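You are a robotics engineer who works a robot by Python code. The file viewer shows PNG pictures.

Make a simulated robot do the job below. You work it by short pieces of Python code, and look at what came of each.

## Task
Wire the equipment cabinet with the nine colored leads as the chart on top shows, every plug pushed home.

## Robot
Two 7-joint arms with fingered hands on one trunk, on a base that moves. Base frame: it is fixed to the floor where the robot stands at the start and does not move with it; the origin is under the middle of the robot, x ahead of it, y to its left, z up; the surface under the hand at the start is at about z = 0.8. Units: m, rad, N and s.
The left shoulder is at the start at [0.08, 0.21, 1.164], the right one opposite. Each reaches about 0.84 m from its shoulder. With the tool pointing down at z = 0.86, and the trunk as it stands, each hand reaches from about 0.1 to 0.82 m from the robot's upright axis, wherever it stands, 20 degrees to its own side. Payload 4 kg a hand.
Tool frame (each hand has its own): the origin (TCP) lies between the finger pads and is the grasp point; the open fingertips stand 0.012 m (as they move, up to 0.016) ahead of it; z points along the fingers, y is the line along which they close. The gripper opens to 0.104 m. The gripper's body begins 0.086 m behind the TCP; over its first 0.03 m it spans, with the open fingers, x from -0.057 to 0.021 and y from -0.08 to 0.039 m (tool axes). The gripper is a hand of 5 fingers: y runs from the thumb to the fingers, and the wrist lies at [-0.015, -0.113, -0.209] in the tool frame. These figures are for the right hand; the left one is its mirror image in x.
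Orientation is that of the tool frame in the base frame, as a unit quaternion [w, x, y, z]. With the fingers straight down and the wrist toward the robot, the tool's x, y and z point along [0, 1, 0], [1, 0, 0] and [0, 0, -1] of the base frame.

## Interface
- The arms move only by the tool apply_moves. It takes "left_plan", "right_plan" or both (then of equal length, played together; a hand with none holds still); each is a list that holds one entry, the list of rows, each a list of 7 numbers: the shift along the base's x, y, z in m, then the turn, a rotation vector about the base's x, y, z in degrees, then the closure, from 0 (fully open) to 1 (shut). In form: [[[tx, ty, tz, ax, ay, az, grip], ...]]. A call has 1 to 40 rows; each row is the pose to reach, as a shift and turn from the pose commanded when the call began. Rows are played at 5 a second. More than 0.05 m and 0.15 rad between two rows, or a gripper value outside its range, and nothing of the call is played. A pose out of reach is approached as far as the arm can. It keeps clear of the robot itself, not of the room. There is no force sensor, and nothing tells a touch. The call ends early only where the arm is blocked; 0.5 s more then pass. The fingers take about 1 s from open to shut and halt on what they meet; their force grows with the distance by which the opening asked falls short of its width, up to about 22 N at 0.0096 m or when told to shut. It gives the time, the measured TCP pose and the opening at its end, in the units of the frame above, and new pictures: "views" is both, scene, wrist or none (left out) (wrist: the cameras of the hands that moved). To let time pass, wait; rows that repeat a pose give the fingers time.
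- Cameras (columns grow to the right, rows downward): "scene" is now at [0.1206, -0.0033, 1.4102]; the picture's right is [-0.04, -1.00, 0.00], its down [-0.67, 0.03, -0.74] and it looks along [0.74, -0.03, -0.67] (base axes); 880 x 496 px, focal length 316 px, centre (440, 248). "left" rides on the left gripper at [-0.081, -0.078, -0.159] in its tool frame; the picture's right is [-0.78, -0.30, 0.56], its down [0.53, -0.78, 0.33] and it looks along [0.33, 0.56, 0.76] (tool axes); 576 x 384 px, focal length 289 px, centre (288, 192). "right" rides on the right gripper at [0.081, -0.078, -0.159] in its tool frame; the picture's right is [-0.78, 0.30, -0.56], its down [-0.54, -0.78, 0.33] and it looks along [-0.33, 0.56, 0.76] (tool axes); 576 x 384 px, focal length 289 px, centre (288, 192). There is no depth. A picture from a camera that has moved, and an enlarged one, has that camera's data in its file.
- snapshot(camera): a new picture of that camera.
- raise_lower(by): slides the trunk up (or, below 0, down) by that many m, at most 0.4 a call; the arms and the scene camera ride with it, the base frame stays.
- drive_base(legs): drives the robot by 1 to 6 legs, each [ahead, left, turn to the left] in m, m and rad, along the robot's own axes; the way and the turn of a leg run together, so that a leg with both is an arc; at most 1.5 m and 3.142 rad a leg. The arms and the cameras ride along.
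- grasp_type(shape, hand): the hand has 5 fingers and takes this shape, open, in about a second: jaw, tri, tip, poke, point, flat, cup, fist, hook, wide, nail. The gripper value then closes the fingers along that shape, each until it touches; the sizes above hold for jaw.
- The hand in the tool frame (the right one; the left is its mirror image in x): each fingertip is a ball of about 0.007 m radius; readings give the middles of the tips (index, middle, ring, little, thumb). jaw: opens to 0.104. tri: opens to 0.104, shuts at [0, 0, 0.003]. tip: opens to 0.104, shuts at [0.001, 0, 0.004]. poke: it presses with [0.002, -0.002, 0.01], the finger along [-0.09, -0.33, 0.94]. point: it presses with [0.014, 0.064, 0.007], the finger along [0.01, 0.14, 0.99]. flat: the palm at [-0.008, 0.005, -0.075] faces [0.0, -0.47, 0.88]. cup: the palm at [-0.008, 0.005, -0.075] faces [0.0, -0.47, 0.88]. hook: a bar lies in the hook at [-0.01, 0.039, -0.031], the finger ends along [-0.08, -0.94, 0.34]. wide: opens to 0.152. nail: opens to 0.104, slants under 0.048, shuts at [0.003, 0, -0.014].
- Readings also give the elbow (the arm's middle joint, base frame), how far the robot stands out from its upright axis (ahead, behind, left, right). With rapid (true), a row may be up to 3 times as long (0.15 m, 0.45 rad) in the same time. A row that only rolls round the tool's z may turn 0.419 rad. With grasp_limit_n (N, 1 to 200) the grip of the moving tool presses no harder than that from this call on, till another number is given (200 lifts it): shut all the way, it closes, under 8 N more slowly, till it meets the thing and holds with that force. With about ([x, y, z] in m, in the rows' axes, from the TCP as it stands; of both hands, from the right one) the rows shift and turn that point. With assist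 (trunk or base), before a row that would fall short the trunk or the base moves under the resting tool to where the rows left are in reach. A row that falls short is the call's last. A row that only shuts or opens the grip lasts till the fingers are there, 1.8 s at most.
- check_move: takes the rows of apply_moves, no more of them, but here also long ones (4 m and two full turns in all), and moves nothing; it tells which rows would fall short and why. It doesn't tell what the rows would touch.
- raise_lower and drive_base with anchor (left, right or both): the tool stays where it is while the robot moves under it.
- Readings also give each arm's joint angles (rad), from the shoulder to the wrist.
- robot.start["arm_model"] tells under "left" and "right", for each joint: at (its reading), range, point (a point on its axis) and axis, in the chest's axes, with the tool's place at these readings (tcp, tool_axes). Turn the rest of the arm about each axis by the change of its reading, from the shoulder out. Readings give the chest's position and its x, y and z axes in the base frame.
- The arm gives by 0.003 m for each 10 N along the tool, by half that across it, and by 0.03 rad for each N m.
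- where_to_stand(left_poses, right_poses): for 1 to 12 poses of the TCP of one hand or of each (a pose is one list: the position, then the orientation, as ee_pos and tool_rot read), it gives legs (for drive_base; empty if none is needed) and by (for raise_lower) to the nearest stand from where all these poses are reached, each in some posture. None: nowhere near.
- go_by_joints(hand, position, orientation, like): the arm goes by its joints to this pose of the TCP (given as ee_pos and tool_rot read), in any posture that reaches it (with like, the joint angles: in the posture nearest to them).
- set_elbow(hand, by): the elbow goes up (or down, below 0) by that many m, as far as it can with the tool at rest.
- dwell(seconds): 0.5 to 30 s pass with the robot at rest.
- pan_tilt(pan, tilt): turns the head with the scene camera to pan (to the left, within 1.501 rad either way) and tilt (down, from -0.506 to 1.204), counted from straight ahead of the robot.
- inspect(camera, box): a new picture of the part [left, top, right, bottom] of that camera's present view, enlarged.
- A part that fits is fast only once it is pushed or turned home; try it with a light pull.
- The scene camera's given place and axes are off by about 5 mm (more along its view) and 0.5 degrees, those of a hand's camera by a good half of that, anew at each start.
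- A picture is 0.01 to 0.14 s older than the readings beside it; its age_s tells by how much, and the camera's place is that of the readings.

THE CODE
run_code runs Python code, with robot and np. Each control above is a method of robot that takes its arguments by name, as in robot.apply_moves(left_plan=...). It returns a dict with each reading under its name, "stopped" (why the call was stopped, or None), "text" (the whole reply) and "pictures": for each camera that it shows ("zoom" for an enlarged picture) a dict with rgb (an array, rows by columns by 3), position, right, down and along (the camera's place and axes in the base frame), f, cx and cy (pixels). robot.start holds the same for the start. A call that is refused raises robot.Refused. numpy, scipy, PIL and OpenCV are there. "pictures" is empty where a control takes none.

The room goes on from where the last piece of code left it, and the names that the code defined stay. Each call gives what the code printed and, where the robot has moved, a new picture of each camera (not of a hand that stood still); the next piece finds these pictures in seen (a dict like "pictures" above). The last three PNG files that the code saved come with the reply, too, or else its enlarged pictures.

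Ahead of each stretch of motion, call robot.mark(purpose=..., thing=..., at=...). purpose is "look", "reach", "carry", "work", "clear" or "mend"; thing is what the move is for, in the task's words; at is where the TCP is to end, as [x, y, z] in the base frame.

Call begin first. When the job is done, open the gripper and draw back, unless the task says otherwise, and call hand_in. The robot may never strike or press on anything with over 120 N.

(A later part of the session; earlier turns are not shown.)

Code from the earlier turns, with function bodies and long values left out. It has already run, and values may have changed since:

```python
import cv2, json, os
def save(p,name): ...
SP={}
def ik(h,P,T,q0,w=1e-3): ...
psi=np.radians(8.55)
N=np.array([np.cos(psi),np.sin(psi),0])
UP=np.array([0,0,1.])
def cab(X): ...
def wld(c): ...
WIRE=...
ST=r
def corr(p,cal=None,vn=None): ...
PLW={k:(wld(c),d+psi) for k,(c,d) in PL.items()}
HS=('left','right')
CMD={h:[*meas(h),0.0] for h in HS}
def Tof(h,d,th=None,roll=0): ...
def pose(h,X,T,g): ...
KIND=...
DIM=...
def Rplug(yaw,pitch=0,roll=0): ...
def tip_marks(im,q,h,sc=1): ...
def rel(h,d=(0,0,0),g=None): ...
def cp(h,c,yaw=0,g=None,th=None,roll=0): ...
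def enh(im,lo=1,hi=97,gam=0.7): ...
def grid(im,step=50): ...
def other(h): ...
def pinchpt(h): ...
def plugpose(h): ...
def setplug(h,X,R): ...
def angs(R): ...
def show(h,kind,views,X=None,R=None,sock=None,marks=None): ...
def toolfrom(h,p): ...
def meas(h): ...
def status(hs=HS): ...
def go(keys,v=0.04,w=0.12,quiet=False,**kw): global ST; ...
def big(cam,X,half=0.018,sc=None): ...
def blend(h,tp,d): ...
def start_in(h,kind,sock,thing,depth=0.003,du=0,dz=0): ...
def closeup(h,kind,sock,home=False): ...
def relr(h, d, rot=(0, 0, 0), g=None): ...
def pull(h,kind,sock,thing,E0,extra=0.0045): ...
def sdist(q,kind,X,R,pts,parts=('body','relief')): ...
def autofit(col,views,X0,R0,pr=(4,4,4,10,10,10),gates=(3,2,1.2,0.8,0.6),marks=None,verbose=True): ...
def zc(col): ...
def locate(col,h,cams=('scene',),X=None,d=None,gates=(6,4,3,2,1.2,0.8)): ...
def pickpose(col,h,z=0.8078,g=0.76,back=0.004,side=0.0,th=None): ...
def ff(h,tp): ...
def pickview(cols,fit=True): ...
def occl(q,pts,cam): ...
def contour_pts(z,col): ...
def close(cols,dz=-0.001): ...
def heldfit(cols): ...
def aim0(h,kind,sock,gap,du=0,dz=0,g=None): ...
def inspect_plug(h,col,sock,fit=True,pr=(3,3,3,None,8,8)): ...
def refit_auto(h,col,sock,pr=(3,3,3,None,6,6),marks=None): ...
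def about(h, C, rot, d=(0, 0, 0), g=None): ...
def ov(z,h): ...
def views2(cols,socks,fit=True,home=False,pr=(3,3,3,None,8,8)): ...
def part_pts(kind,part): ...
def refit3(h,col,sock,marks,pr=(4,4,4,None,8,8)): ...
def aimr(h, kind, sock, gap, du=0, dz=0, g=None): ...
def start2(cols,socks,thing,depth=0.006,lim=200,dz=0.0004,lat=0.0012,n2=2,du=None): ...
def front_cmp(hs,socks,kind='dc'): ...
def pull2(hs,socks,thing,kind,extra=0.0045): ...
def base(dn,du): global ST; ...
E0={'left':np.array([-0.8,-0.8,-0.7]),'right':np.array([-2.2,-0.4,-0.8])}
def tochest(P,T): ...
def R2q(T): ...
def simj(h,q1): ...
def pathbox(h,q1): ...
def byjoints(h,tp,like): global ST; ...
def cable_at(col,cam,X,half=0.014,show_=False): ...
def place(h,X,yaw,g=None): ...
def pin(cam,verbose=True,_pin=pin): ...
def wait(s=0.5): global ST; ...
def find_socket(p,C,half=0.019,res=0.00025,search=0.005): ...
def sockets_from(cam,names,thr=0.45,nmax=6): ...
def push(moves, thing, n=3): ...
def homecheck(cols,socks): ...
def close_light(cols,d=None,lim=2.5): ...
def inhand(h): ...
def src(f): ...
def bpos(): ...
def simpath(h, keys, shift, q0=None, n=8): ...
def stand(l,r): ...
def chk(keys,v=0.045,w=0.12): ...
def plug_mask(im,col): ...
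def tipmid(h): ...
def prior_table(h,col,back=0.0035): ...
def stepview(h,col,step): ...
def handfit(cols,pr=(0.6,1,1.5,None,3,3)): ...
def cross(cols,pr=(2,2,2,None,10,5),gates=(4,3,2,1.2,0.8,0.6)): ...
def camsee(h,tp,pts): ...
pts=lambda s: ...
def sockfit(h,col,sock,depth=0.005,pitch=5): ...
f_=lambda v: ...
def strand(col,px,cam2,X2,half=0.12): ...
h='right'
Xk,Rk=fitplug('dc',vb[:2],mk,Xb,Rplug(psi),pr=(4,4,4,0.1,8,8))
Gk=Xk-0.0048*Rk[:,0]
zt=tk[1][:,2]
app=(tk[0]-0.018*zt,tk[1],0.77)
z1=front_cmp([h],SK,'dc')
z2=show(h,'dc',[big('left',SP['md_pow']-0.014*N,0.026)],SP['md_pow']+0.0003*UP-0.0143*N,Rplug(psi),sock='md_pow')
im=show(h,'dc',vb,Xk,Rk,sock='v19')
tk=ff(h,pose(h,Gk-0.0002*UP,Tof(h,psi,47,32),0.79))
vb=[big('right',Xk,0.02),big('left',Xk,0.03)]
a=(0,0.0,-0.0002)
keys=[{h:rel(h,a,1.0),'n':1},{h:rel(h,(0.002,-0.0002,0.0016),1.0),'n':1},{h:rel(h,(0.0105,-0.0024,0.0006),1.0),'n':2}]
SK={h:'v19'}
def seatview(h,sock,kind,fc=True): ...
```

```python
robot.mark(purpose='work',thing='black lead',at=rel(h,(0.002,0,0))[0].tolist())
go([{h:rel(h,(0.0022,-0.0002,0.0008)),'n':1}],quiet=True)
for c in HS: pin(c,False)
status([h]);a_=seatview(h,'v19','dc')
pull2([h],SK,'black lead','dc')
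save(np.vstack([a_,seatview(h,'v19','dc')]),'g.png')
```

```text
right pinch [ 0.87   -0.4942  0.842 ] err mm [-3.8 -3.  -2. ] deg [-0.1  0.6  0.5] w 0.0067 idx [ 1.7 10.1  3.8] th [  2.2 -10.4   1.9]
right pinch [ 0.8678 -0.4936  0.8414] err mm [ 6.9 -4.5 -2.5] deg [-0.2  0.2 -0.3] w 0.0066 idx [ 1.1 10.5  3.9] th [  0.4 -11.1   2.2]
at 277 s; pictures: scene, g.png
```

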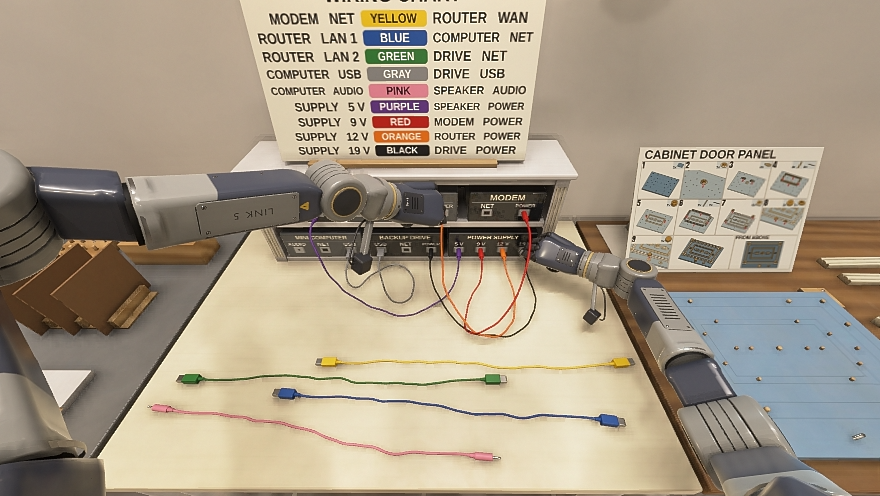

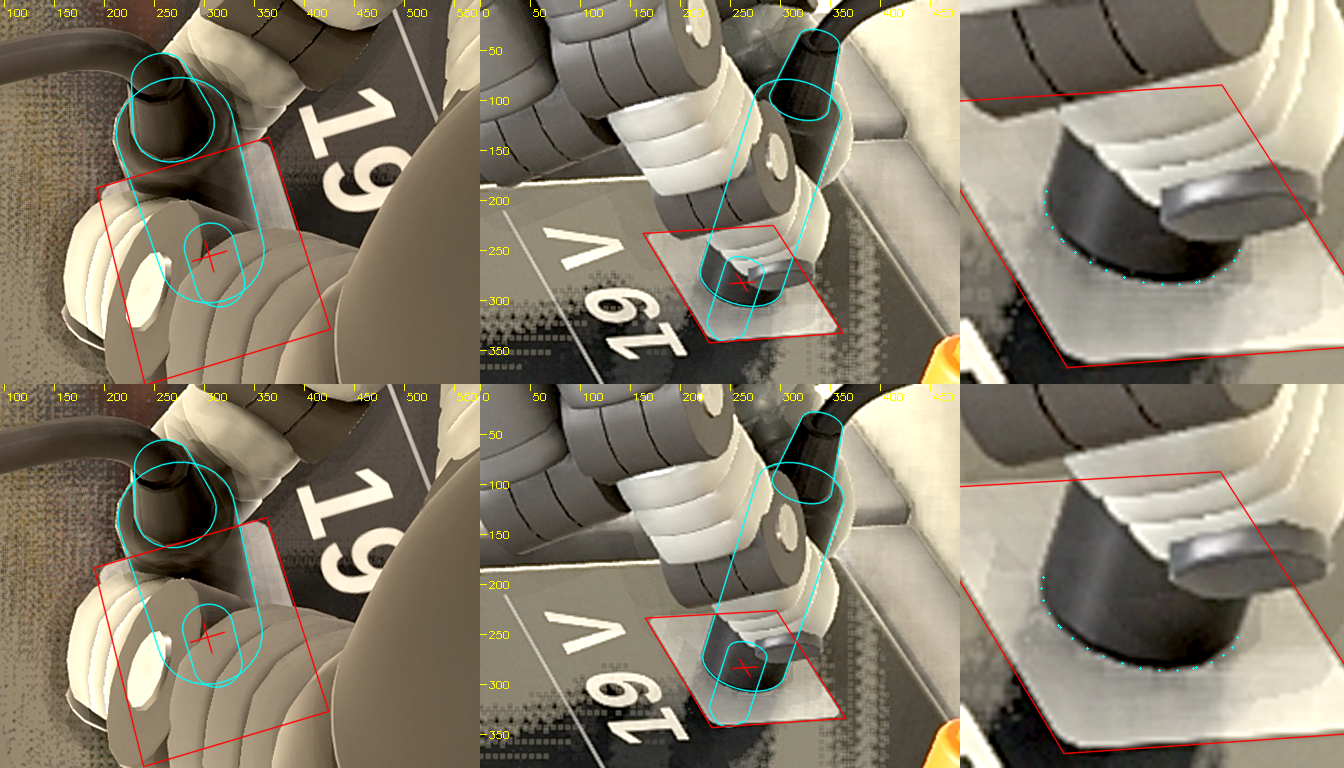

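```python
SKIND={s:KIND[c] for c,ss in WIRE.items() for s in ss};SCOL={s:c for c,ss in WIRE.items() for s in ss}
def inspect_seats(cam,socks,half=0.024):
    out=[]
    for s in socks:
        k=SKIND[s];Xb=SP[s]+0.0003*UP-(DIM[k]['L']/2+0.0003)*N
        try:
            im=show('left',k,[big(cam,Xb-0.002*N,half)],Xb,Rplug(psi),sock=s)[:,96:480].copy();cv2.putText(im,s+' '+cam,(5,375),0,0.7,(255,255,0),2);out.append(im)
        except Exception as e: print(s,'not seen',e)
    return np.hstack(out)
save(inspect_seats('left',['dr_pow','v5','v9','v12']),'a.png');save(np.hstack([inspect_seats('right',['v9','v12','rt_pow']),inspect_seats('left',['rt_pow'])]),'g.png')
```

```text
at 277 s; pictures: a.png, g.png
```

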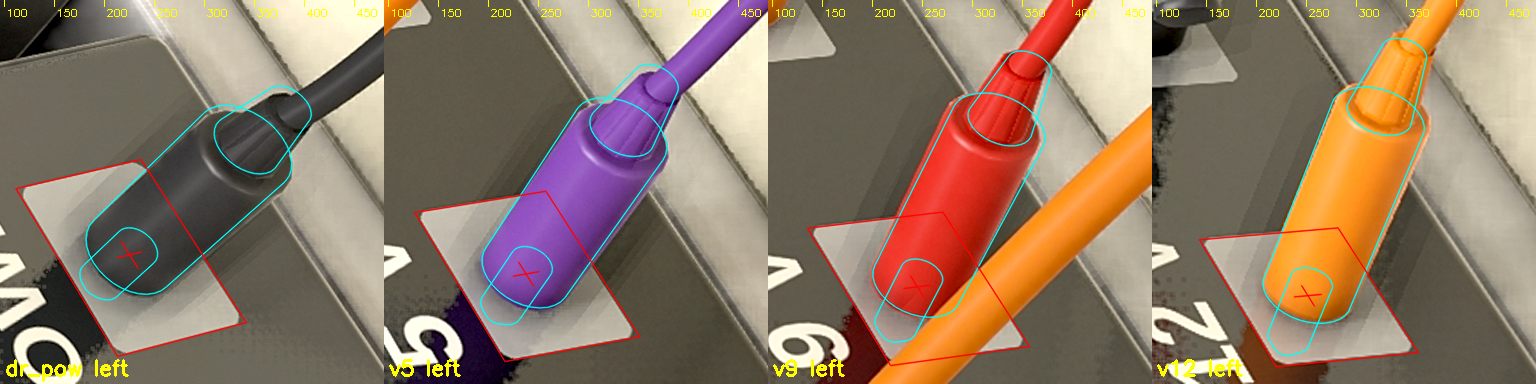

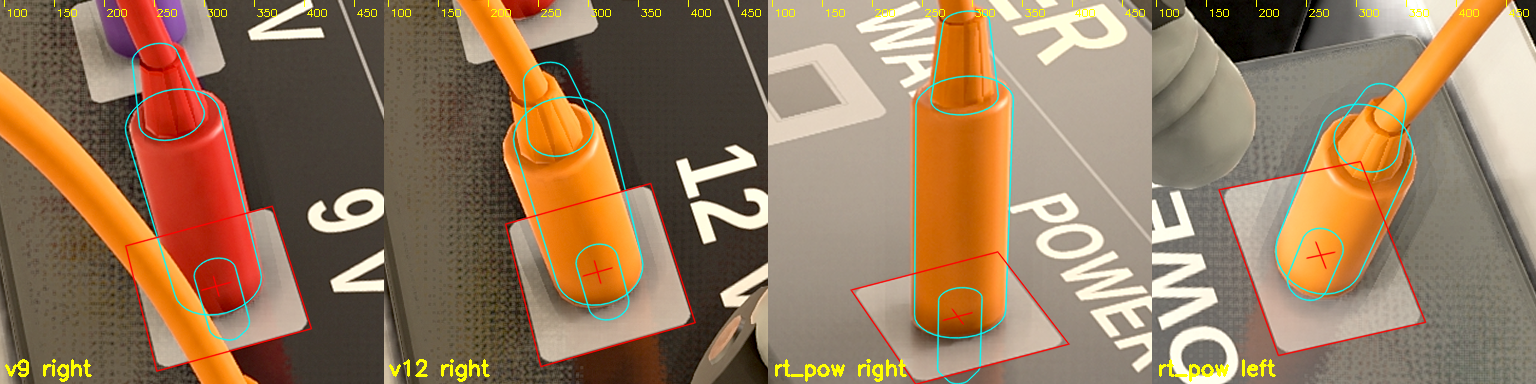

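```python
h='right'
w_=cp(h,(0.83,-0.53,0.878),0,0.74,47,26)
robot.mark(purpose='clear',thing='black lead',at=w_[0].tolist())
go([{h:rel(h,(0.0015,0,0),0.76)}],quiet=True)
go([{h:(CMD[h][0]-0.018*CMD[h][1][:,2],CMD[h][1],0.75),'n':1.2},{h:w_,'n':1.5}],quiet=True)
a_=np.hstack([inspect_seats('left',['v19']),front_cmp([h],SK,'dc')])
pin('scene');b_=[locate('blue',h_,gates=(10,6,4,3,2,1.2,0.8)) for h_ in HS]
b=bpos()
for bn in(0.03,0.06,0.09):
    for h_ in HS: print(bn,h_,simpath(h_,[pickpose('blue',h_)],(bn-b[0],-0.26-b[1])))
save(np.hstack([a_]+[x[:,96:480] for x in b_]),'g.png');print([ST[h_+'_joint angles'] for h_ in HS])
```

```text
pin scene126 5 [ 0.1  0.   0.2 -0.   0.5  0.5] rms 0.17
blue left [ 0.5407 -0.0012  0.806 ] yaw 84.7 [203]
blue right [ 0.4965 -0.5729  0.806 ] yaw -96.8 [246]
0.03 left (array([ 0.97,  0.75, -1.34,  1.73, -2.84,  1.37,  2.98]), np.float64(0.1068), np.float64(0.02))
0.03 right (array([ 0.76,  0.23, -1.13,  1.72, -0.78, -1.5 ,  0.14]), np.float64(0.0), np.float64(0.51))
0.06 left (array([ 1.11,  0.71, -1.43,  1.85, -2.84,  1.38,  2.98]), np.float64(0.1094), np.float64(0.02))
0.06 right (array([ 1.49, -0.29, -1.51,  1.82, -1.11, -1.13, -0.13]), np.float64(0.0), np.float64(0.37))
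0.09 left (array([ 1.27,  0.69, -1.53,  1.96, -2.84,  1.39,  2.98]), np.float64(0.1118), np.float64(0.02))
0.09 right (array([ 1.49, -0.72, -1.17,  1.91, -1.32, -0.71, -0.3 ]), np.float64(0.0), np.float64(0.38))
[[0.524, 1.866, -1.909, 1.468, -1.279, 0.309, 2.166], [0.899, 0.885, -1.007, 0.967, 2.032, -1.054, -2.201]]
at 279 s; pictures: scene, right, g.png
```

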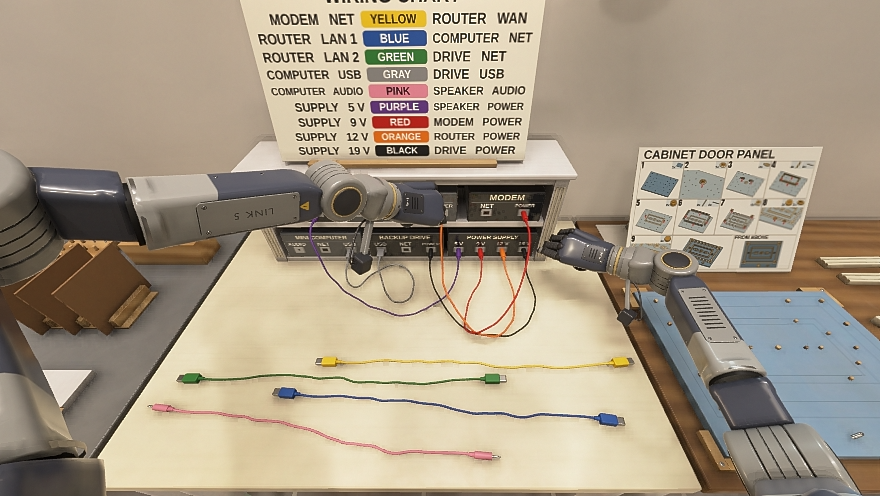

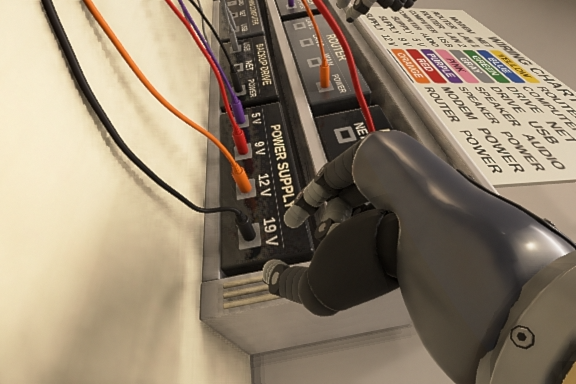

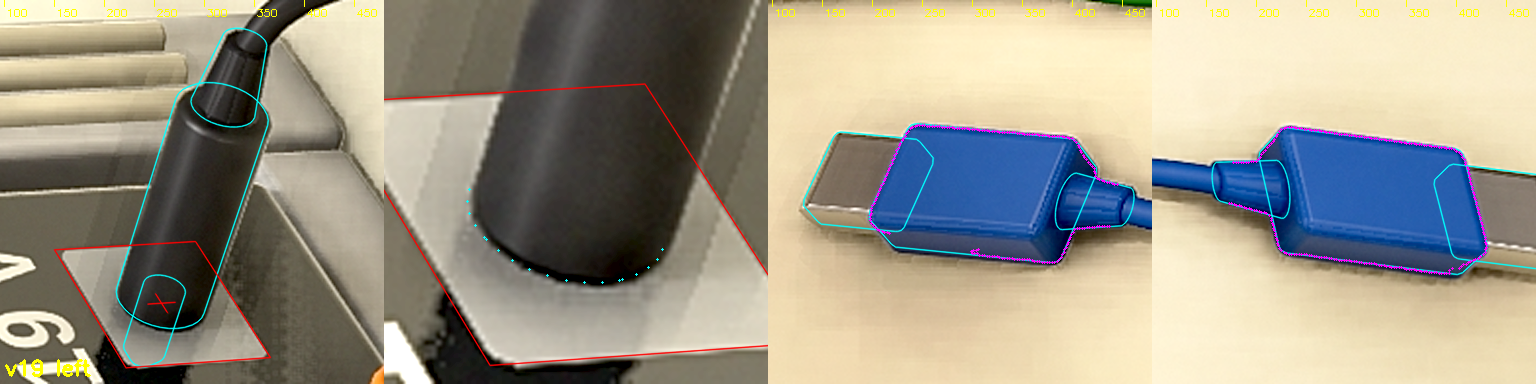

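```python
robot.mark(purpose='reach',thing='blue lead',at=pickpose('blue','left')[0].tolist())
b=bpos();base(0.055-b[0],-0.265-b[1])
hl=blend('left',pickpose('blue','left',g=0.72),(0,0,0.03));hr=blend('right',pickpose('blue','right',g=0.72),(0,0,0.03))
for th in(50,57,64):
  for z in(0.875,0.90,0.93):
    print(th,z,[chk([{'left':cp('left',(n_,u_,z),yaw,0.74,th)},{'left':hl}])[:2] for yaw,(n_,u_) in((0,(0.63,-0.12)),(10,(0.62,-0.1)),(20,(0.62,-0.1)),(30,(0.6,-0.08)),(10,(0.60,-0.04)),(25,(0.60,-0.04)),(40,(0.59,-0.04)))])
print(chk([{'right':cp('right',(0.60,-0.54,0.885),-45,0.73,49,8)},{'right':hr}]))
save(np.zeros((2,2,3),np.uint8),'g.png')
```

```text
base [ 0.0531 -0.2661  0.    ] 0.74
50 0.875 ['le', 'le', 'le', 'le', 'le', 'le', 'le']
50 0.9 ['le', 'le', 'le', 'le', 'le', 'le', 'le']
50 0.93 ['le', 'le', 'le', 'le', 'le', 'le', 'le']
57 0.875 ['le', 'le', 'le', 'le', 'le', 'le', 'le']
57 0.9 ['le', 'le', 'le', 'le', 'le', 'le', 'le']
57 0.93 ['le', 'le', 'le', 'le', 'le', 'le', 'le']
64 0.875 ['le', 'le', 'le', 'OK', 'le', 'le', 'le']
64 0.9 ['le', 'le', 'le', 'le', 'le', 'le', 'le']
64 0.93 ['le', 'le', 'le', 'le', 'le', 'le', 'le']
OK
at 282 s; pictures: scene, right, left
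```

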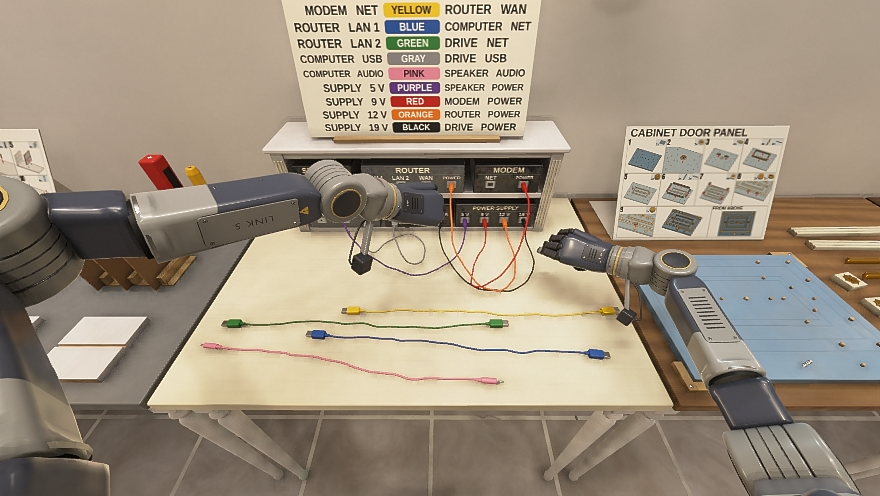

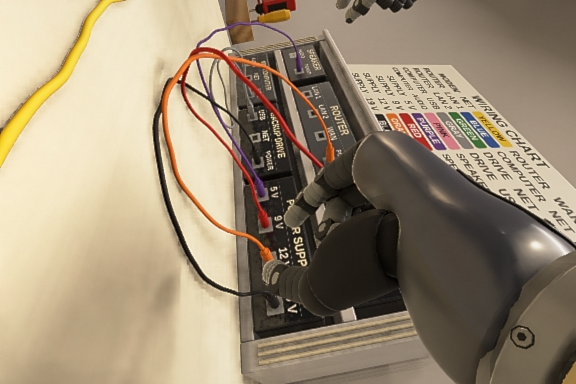

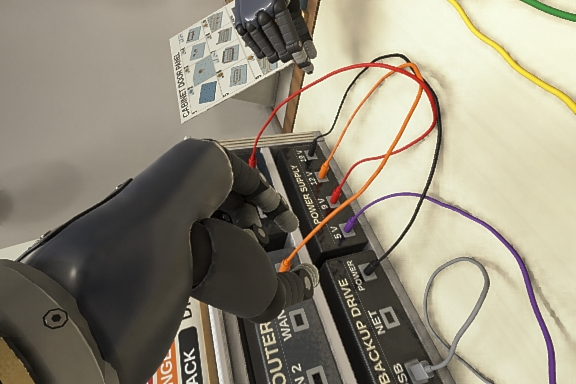

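```python
def qfor(h,tp,seed):
    A=np.array(ST['chest axes']).T;c=np.array(ST['chest position']);q,e=ik(h,A.T@(tp[0]-c),A.T@tp[1],np.array(seed,float));return q,e
tm=cp('left',(0.575,-0.045,0.89),55,None,48)
q,e=qfor('left',tm,[0.6,1.45,-2.1,1.8,0.4,-1.2,0.9]);print(q.round(2),e);simj('left',q);print(pathbox('left',q))
print(simpath('left',[hl,pickpose('blue','left')],(0,0),q0=q))
save(np.zeros((2,2,3),np.uint8),'g.png')
```

```text
[ 0.73  1.61 -2.09  1.98  0.28 -1.21  0.87] 1.9934019286276244e-06
0.0 [ 0.682 -0.231  1.001] cam [ 0.512 -0.153  1.056] knuckle [ 0.689 -0.261  1.065]
0.12 [ 0.663 -0.263  1.008] cam [ 0.497 -0.167  1.043] knuckle [ 0.666 -0.282  1.076]
0.25 [ 0.654 -0.278  1.019] cam [ 0.486 -0.18   1.033] knuckle [ 0.655 -0.286  1.089]
0.38 [ 0.654 -0.273  1.027] cam [ 0.478 -0.191  1.024] knuckle [ 0.654 -0.272  1.098]
0.5 [ 0.66  -0.25   1.024] cam [ 0.473 -0.196  1.014] knuckle [ 0.658 -0.244  1.094]
0.62 [ 0.663 -0.211  1.005] cam [ 0.469 -0.194  1.001] knuckle [ 0.662 -0.205  1.075]
0.75 [ 0.653 -0.161  0.972] cam [ 0.46  -0.183  0.982] knuckle [ 0.657 -0.159  1.043]
0.88 [ 0.625 -0.104  0.931] cam [ 0.442 -0.166  0.96 ] knuckle [ 0.637 -0.11   1.001]
1.0 [ 0.574 -0.047  0.892] cam [ 0.411 -0.143  0.938] knuckle [ 0.6   -0.061  0.956]
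(np.float64(0.693), np.float64(0.885), np.float64(-0.026), np.float64(0.06))
(array([ 0.56,  1.32, -2.15,  1.72,  0.3 , -1.65,  1.13]), np.float64(0.0), np.float64(0.35))
at 282 s; pictures: none, as the robot has not moved
```

```python
robot.mark(purpose='reach',thing='blue lead',at=hl[0].tolist())
byjoints('left',tm,[float(x) for x in q])
E0['left']=np.array([-2.0,-1.0,1.0]);E0['right']=np.array([1.5,-2.5,0])
hl=ff('left',hl);hr=ff('right',hr)
keys=[{'left':cp('left',(0.556,-0.022,0.865),72,0.73,49),'right':cp('right',(0.60,-0.54,0.885),-45,0.73,49,8)},{'left':hl,'right':hr}]
go(keys,v=0.045,quiet=True,grasp_limit_n=200);print([ST[h_+'_joint angles'] for h_ in HS])
for c in HS: pin(c)
status()
a=[locate('blue',h_,(h_,)) for h_ in HS];save(np.hstack(a),'g.png')
```

```text
None [0.757, 1.562, -2.047, 1.997, 0.265, -1.248, 0.806]
left pinch [ 0.5741 -0.0451  0.8911] err mm [-0.9 -0.1  1.1] deg [ 0.1  0.  -0. ] w 0.0267 idx [-0.1 20.2  4.1] th [  0.  -19.6   2.7]
[[0.6, 1.319, -2.053, 1.787, 0.291, -1.714, 1.038], [0.899, 0.211, -1.274, 1.861, -0.787, -1.578, 0.075]]
pin left129 4 [ 0.7  0.9 -0.2 -1.8  0.6  0.5] rms 0.28
pin right129 no sockets
left pinch [ 0.5421 -0.0049  0.8362] err mm [-0.3 -0.6 -0.5] deg [-0.   0.1 -0. ] w 0.0306 idx [-0.6 22.   3.8] th [  0.6 -22.1   1.6]
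right pinch [ 0.5012 -0.5709  0.8374] err mm [ 5.7 -4.5 -0.4] deg [-0.1 -0.3  0.1] w 0.0289 idx [ 0.2 20.6  4.2] th [ -0.4 -22.2   3.8]
blue left [ 0.5406 -0.0013  0.8062] yaw 85.6 [161]
blue right [ 0.4989 -0.5747  0.8063] yaw -97.2 [144]
at 288 s; pictures: scene, right, left, g.png
```

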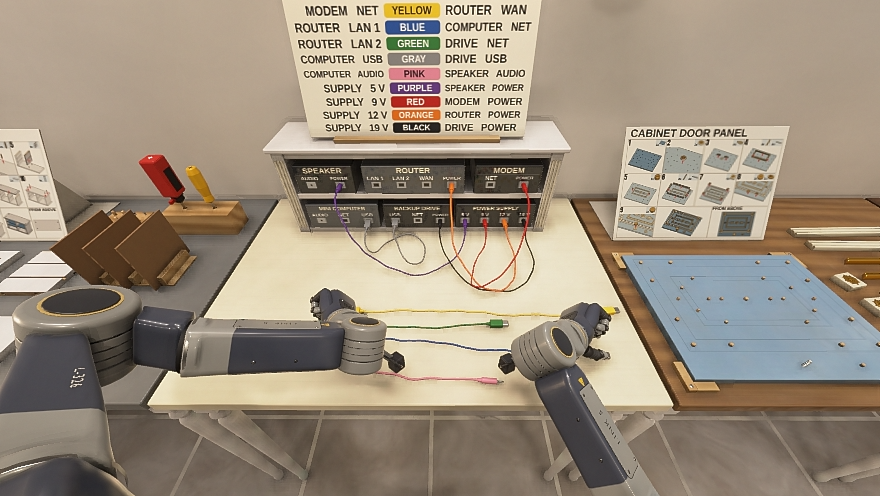

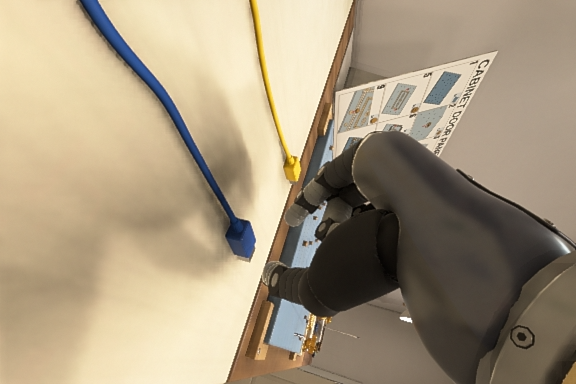

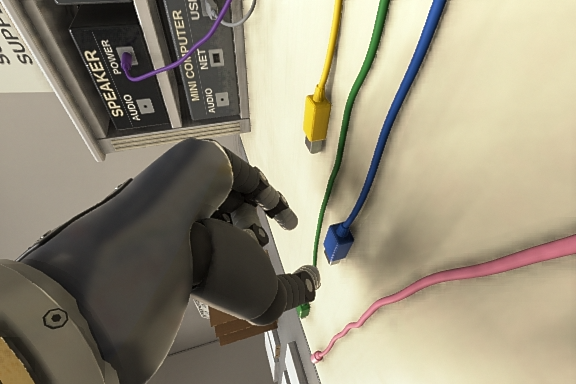

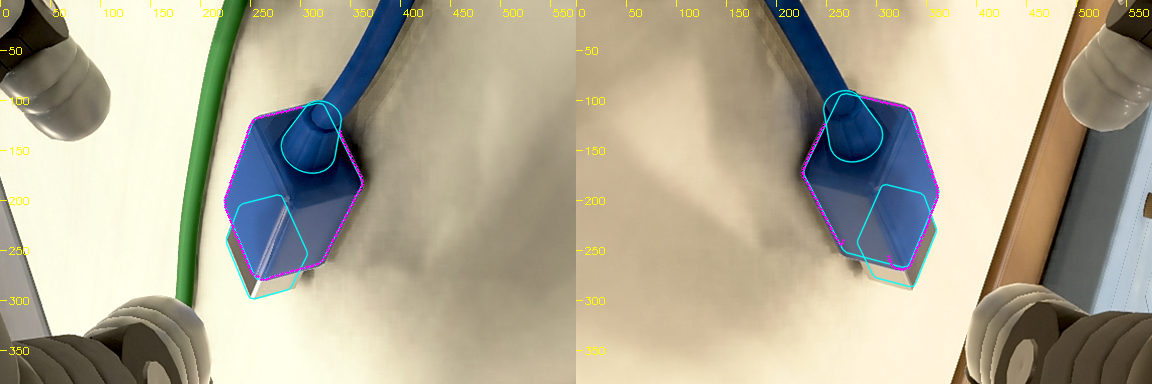

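```python
for h_ in HS: E0[h_]=cab(meas(h_)[0]-CMD[h_][0])*1e3
E0['left']=np.array([-0.8,-0.5,0.3]);E0['right']=np.array([5.0,-4.3,-0.3])
pl=ff('left',pickpose('blue','left',z=0.8082,g=0.76,back=0.004,th=52));pr=ff('right',pickpose('blue','right',z=0.8082,g=0.76,back=0.004))
robot.mark(purpose='reach',thing='blue lead',at=pl[0].tolist())
go([{'left':blend('left',pl,(0,0,0.011)),'right':blend('right',pr,(0,0,0.011)),'n':2},{'left':pl,'right':pr,'n':2}],quiet=True)
pin('left');status()
def pickfit(cols):
    out=[]
    for h_,col in cols.items():
        X,d=PLW[col,h_];z=big(h_,X,0.028);X,R,m=autofit(col,[z],X,Rplug(d),pr=(2,2,1.5,0.3,0.3,2));PLW[col,h_]=(X,np.arctan2(R[1,0],R[0,0]));print(h_,'plug-pinch',(R.T@(X-pinchpt(h_))*1e3).round(1),angs(R))
        im=show(h_,KIND[col],[z],X,R,marks=m);tip_marks(im,corr(z),h_);out.append(im)
    save(np.hstack(out),'g.png')
CO={'left':'blue','right':'blue'};pickfit(CO)
```

```text
pin left130 4 [ 0.9 -0.4 -0.5  0.9  1.1  0.6] rms 0.23
left pinch [ 0.5416 -0.0045  0.8079] err mm [ 0.5  0.4 -0. ] deg [ 0.1 -0.1  0.1] w 0.0213 idx [ 0.2 19.9  5.3] th [  0.5 -21.5   3. ]
right pinch [ 0.498  -0.5705  0.808 ] err mm [ 3.6 -4.1 -0.5] deg [-0.1 -0.1 -0. ] w 0.0236 idx [ 0.9 19.3  3.6] th [  0.  -21.4   2.7]
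blue fit [-1.6 -1.7  0.3 -0.  -0.1 -0.5] n [125] sd [1.2 0.6 0.3 0.3 0.3 1.1]
left plug-pinch [ 1.4 -0.5 -1.4] [85.   0.1 -0. ]
blue fit [-2.4  0.4 -0.1  0.1 -0.2  0.8] n [128] sd [1.1 0.6 0.3 0.3 0.3 1.1]
right plug-pinch [ 1.6  1.8 -1.7] [-96.3   0.2   0.1]
at 289 s; pictures: scene, right, left, g.png
```

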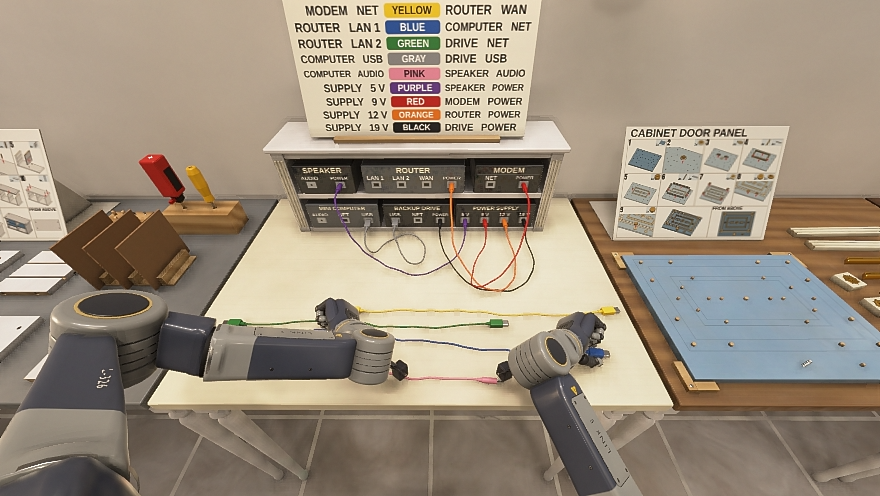

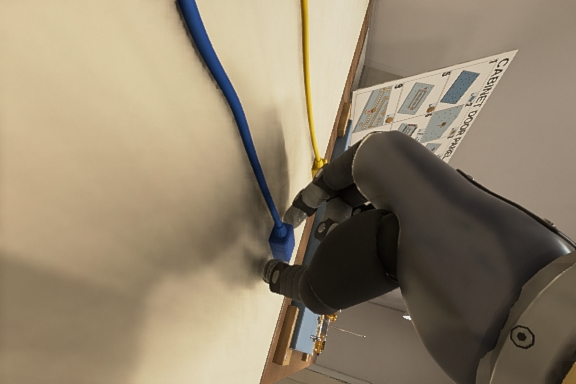

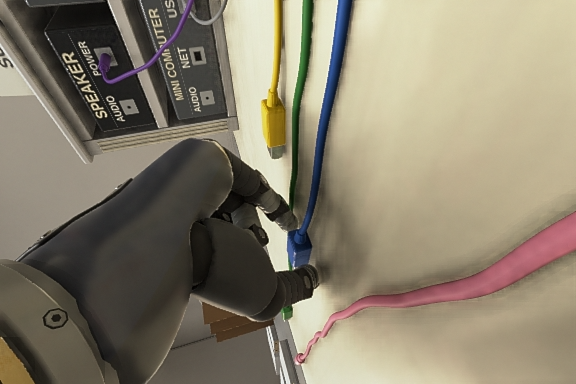

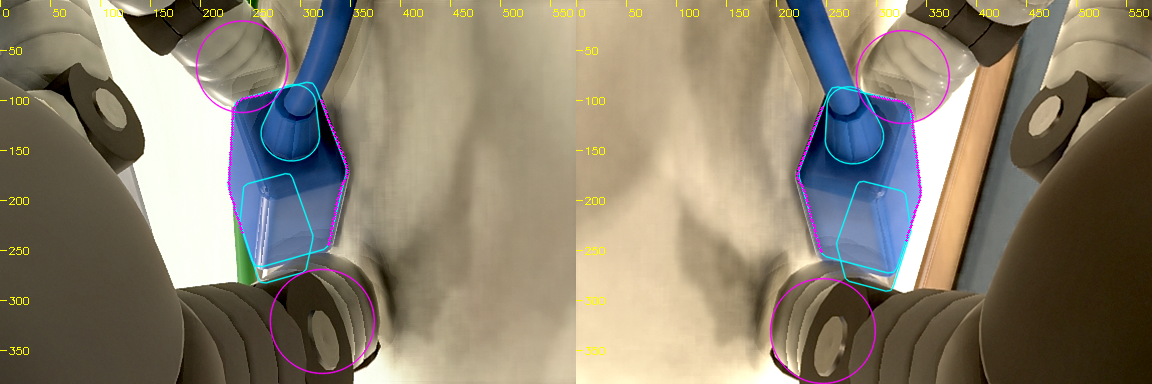

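```python
d={'left':(0.0005,-0.0015,0),'right':(0.002,0.0015,0)}
robot.mark(purpose='reach',thing='blue lead',at=CMD['left'][0].tolist())
go([{h_:rel(h_,d[h_],0.79) for h_ in HS},{h_:rel(h_,d[h_],1.0) for h_ in HS}],grasp_limit_n=200,quiet=True)
pin('left',False);status();heldfit(CO)
for h_ in HS: inhand(h_);print(angs(plugpose(h_)[1]))
```

```text
left pinch [ 0.5416 -0.0057  0.8088] err mm [-0.   0.7  0.9] deg [ 0.  -0.1  0. ] w 0.0094 idx [-0.6 12.1  3.8] th [ -0.1 -13.4   3. ]
right pinch [ 0.5008 -0.5697  0.8081] err mm [ 4.4 -4.8 -0.4] deg [-0.1 -0.2  0.1] w 0.0173 idx [ 0.5 11.9  2.7] th [  0.3 -12.9   1.7]
blue fit [-0.7 -1.   0.9 -4.5 -0.3  0.4] n [103] sd [0.9 0.6 0.3 1.3 1.1 1.8]
left in hand [ 3.3 -1.  -2.1]
blue fit [-0.4  2.5  1.4  0.7 -0.5  0.3] n [103] sd [0.9 0.6 0.3 1.2 1.1 1.8]
right in hand [ 3.6  2.5 -1.6]
left behind centre 3.3  above pinch line -2.1  toward index 1.0  rel tilt 51.7
[85.4  0.3 -4.5]
right behind centre 3.6  above pinch line -1.6  toward index 2.5  rel tilt 49.6
[-96.1   0.5   0.7]
at 290 s; pictures: scene, right, left, g.png
```

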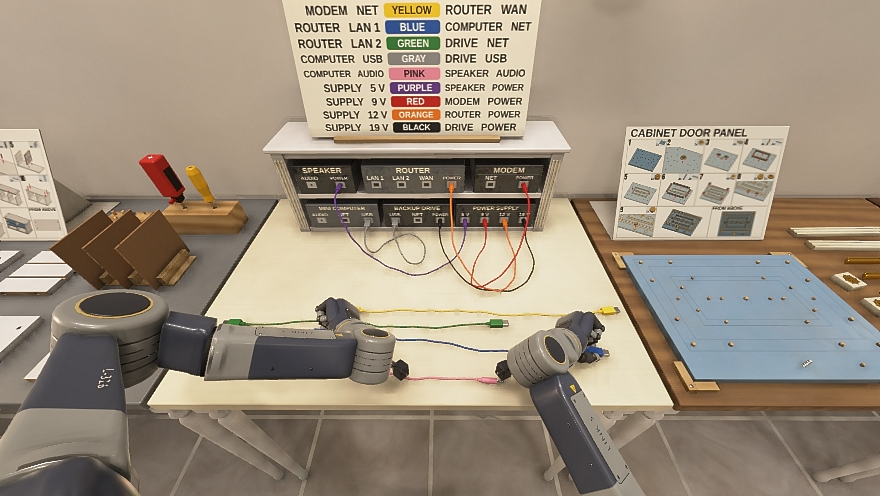

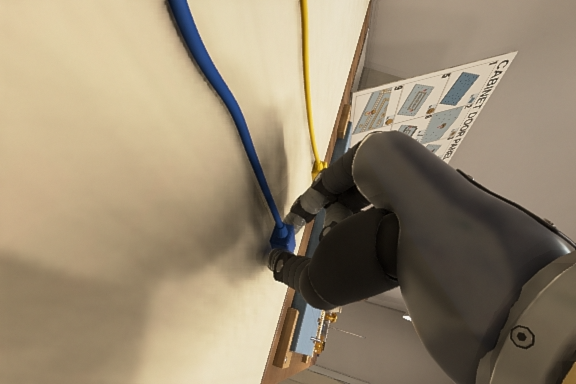

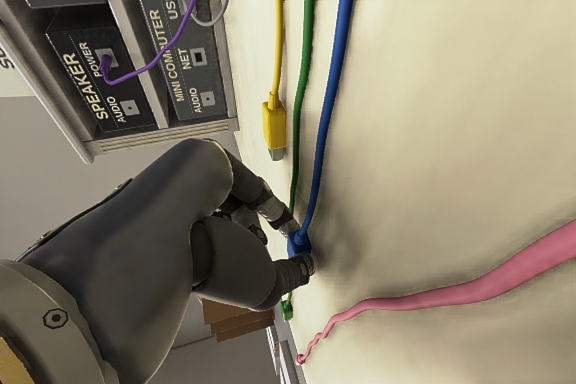

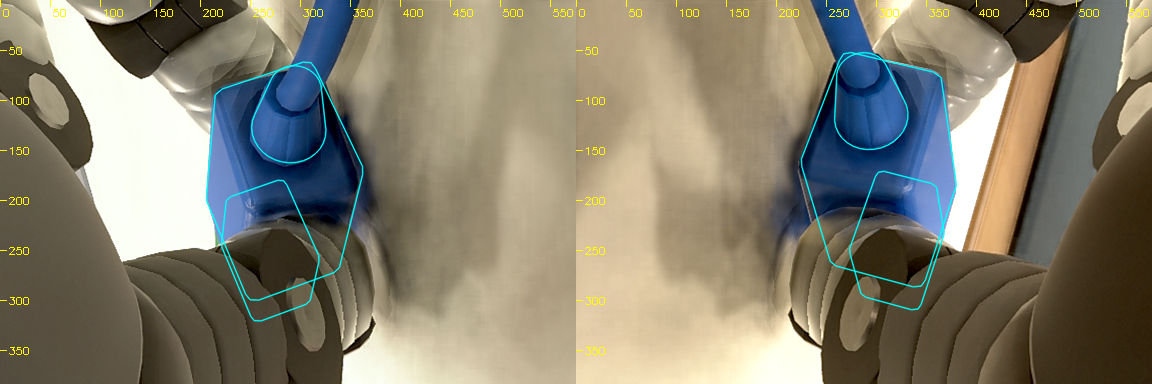

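```python
keys=[{'left':rel('left',(0.002,-0.008,0.028)),'right':rel('right',(0.002,0.008,0.028)),'n':2},
{'left':cp('left',(0.585,-0.065,0.885),45,None,52),'right':cp('right',(0.57,-0.47,0.895),-50,None,50)},
{'left':cp('left',(0.635,-0.135,0.895),0,None,52),'right':cp('right',(0.635,-0.365,0.93),0,None,49)}]
for h_ in HS: print(simpath(h_,[k[h_] for k in keys],(0,0)))
robot.mark(purpose='carry',thing='blue lead',at=SP['pc_net'].tolist())
go(keys,v=0.045,quiet=True);print([ST[h_+'_joint angles'] for h_ in HS])
b=bpos();base(0.172-b[0],-0.075-b[1])
for c in HS: pin(c)
status();cross(CO)
```

```text
(array([ 0.83,  1.63, -2.09,  1.68, -0.2 , -0.05,  0.67]), np.float64(0.0), np.float64(0.47))
(array([ 0.87,  0.9 , -1.26,  1.73,  1.06, -0.9 , -1.24]), np.float64(0.0), np.float64(0.83))
[[0.846, 1.628, -2.089, 1.693, -0.176, -0.047, 0.642], [0.878, 0.935, -1.286, 1.721, 1.091, -0.881, -1.244]]
base [ 0.1705 -0.0767  0.    ] 0.91
pin left133 6 [-0.1 -1.  -0.3  0.7 -0.5 -1. ] rms 0.21
pin right133 6 [-0.5  0.6  0.6 -0.7 -1.5 -1.2] rms 0.14
left pinch [0.7544 0.0603 0.8931] err mm [ 0.8 -0.3 -2.3] deg [ 0.1  0.  -0.2] w 0.0089 idx [ 0.  11.7  4.3] th [ -1.4 -12.9   2.7]
right pinch [ 0.7594 -0.1767  0.928 ] err mm [ 6.1 -5.8 -0.9] deg [-0.1  0.4 -0.1] w 0.014 idx [ 1.5 11.7  2.8] th [  0.6 -11.6   2.4]
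blue fit [ 0.3  0.3  0.2  4.1 -0.5  2.1] n [93, 115] sd [0.2 0.2 0.1 0.9 0.4 1.5]
[ 2.   0.7 -0.3]
left behind centre 3.6  above pinch line -2.0  toward index 0.8  rel tilt 51.2
blue fit [-1.7 -0.3 -0.2 -4.1 -1.   4.6] n [95, 144] sd [0.2 0.2 0.1 0.9 0.4 1.5]
[ 5.7 -0.1 -3.7]
right behind centre 2.0  above pinch line -1.8  toward index 2.1  rel tilt 48.4
at 298 s; pictures: scene, right, left, g.png
```

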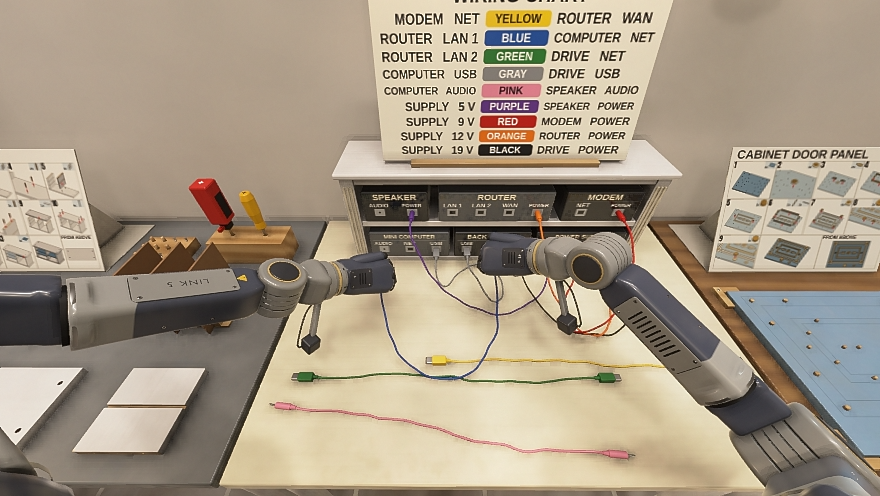

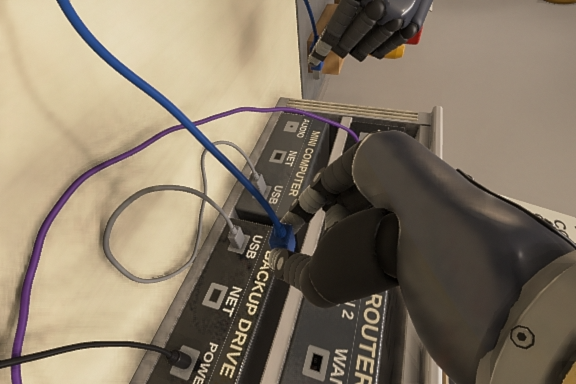

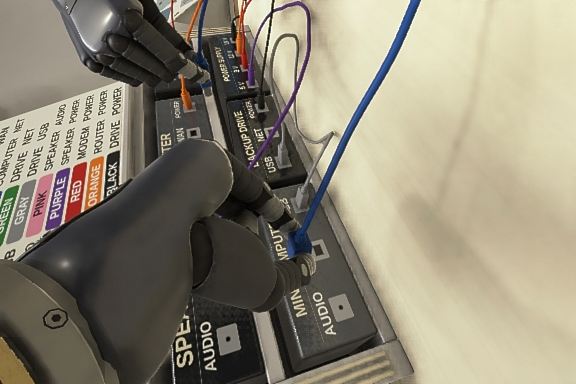

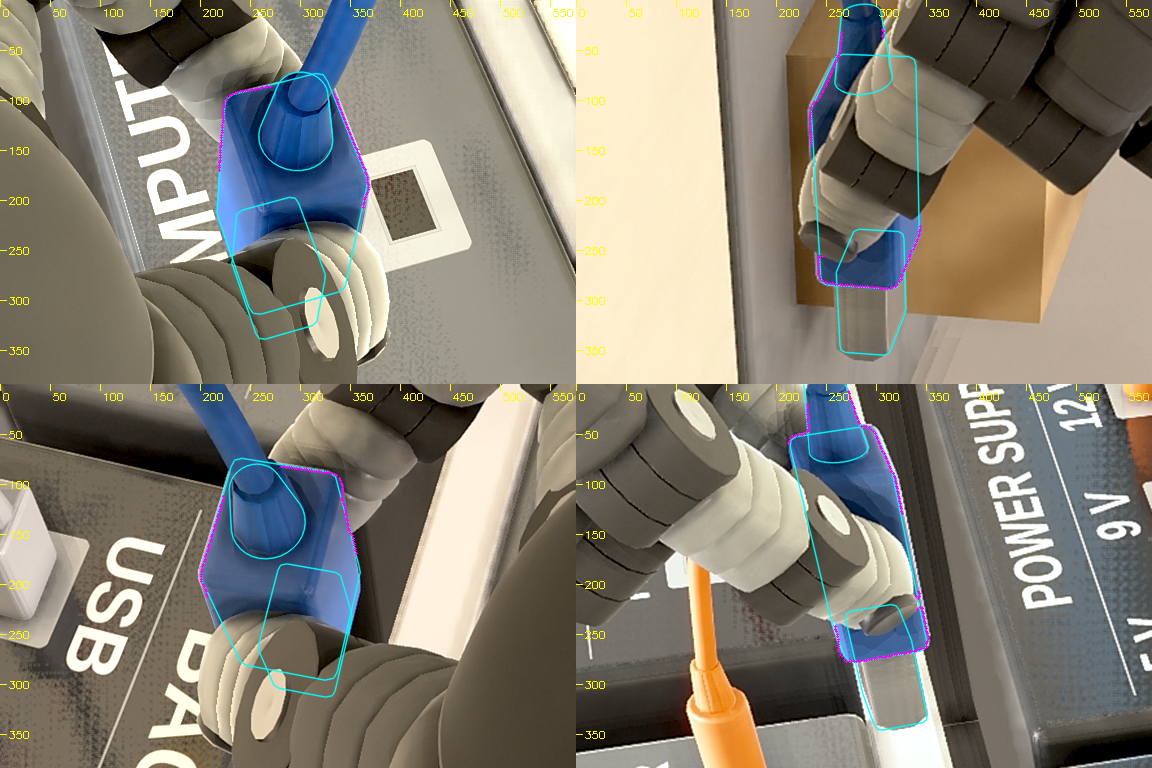

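```python
h='left';E0[h]=np.array([0.3,-0.3,-1.5])
tl=aim0(h,'net','pc_net',0.007,dz=0.0003)
keys=[{h:blend(h,tl,(-0.045,0.04,0.016))},{h:blend(h,tl,(-0.010,0.018,0.002)),'n':1.5},{h:tl,'n':2}]
print(chk(keys),simpath(h,[k[h] for k in keys],(0,0)))
robot.mark(purpose='carry',thing='blue lead',at=tl[0].tolist())
go(keys,v=0.035,quiet=True);print(ST[h+'_joint angles'])
SK={'left':'pc_net','right':'lan1'};views2({h:'blue'},SK);inhand(h)
save(enh(big('right',wld([0.83,0.0,0.91]),0.085)['rgb']),'a.png')
```

```text
OK (array([ 0.52,  1.46, -2.06,  1.16, -0.18,  0.15,  0.64]), np.float64(0.0), np.float64(0.51))
[0.52, 1.466, -2.066, 1.183, -0.171, 0.136, 0.635]
left pinch [0.8491 0.014  0.8453] err mm [ 0.1  0.3 -1.4] deg [ 0.1  0.2 -0.1] w 0.01 idx [-1.1 12.2  3.6] th [ -0.6 -14.2   2.9]
blue fit [ 0.3  0.4 -0.2  0.7  0.  -1.1] n [114, 71] sd [0.2 0.1 0.1 1.  0.5 0.9]
left end-socket mm [-6.9  0.4  0.2] angles [-1.2 -0.2  0.7]
in hand [ 3.9 -0.4 -2.1]
clock 300.8
left behind centre 3.9  above pinch line -2.1  toward index 0.4  rel tilt 51.3
at 301 s; pictures: scene, left, g.png, a.png
```

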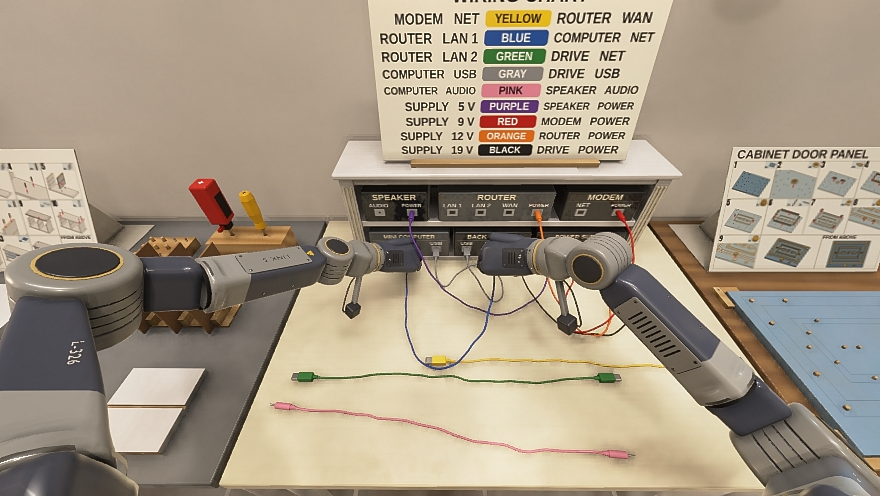

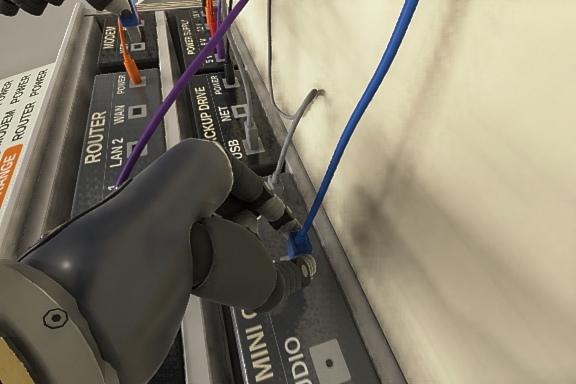

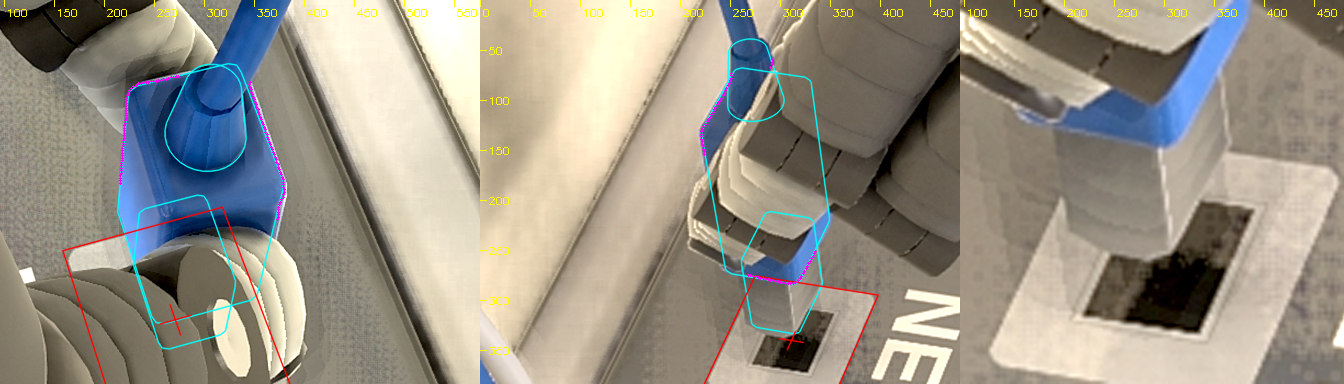

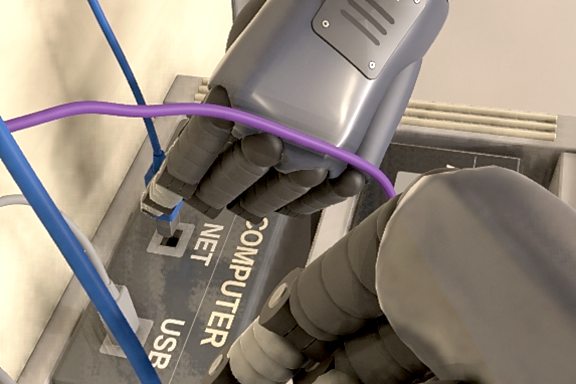

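```python
start2({h:'blue'},SK,'blue lead',depth=0.0055,dz=0.0003)
views2({h:'blue'},SK);inhand(h)
```

```text
left pinch [0.8598 0.0129 0.8456] err mm [-1.6 -1.  -1. ] deg [-0.   0.2 -0.3] w 0.0094 idx [-2.9 12.1  4.2] th [ -1.2 -12.7   3.1]
blue fit [-0.9 -0.2 -0.1 -2.3 -0.2  0.9] n [106, 72] sd [0.2 0.1 0.1 1.  0.5 0.9]
left end-socket mm [2.9 0.1 0.6] angles [ 0.8  0.1 -2.4]
in hand [ 3.  -0.5 -2.2]
clock 302.4
left behind centre 3.0  above pinch line -2.2  toward index 0.6  rel tilt 51.1
at 303 s; pictures: scene, left, g.png
```

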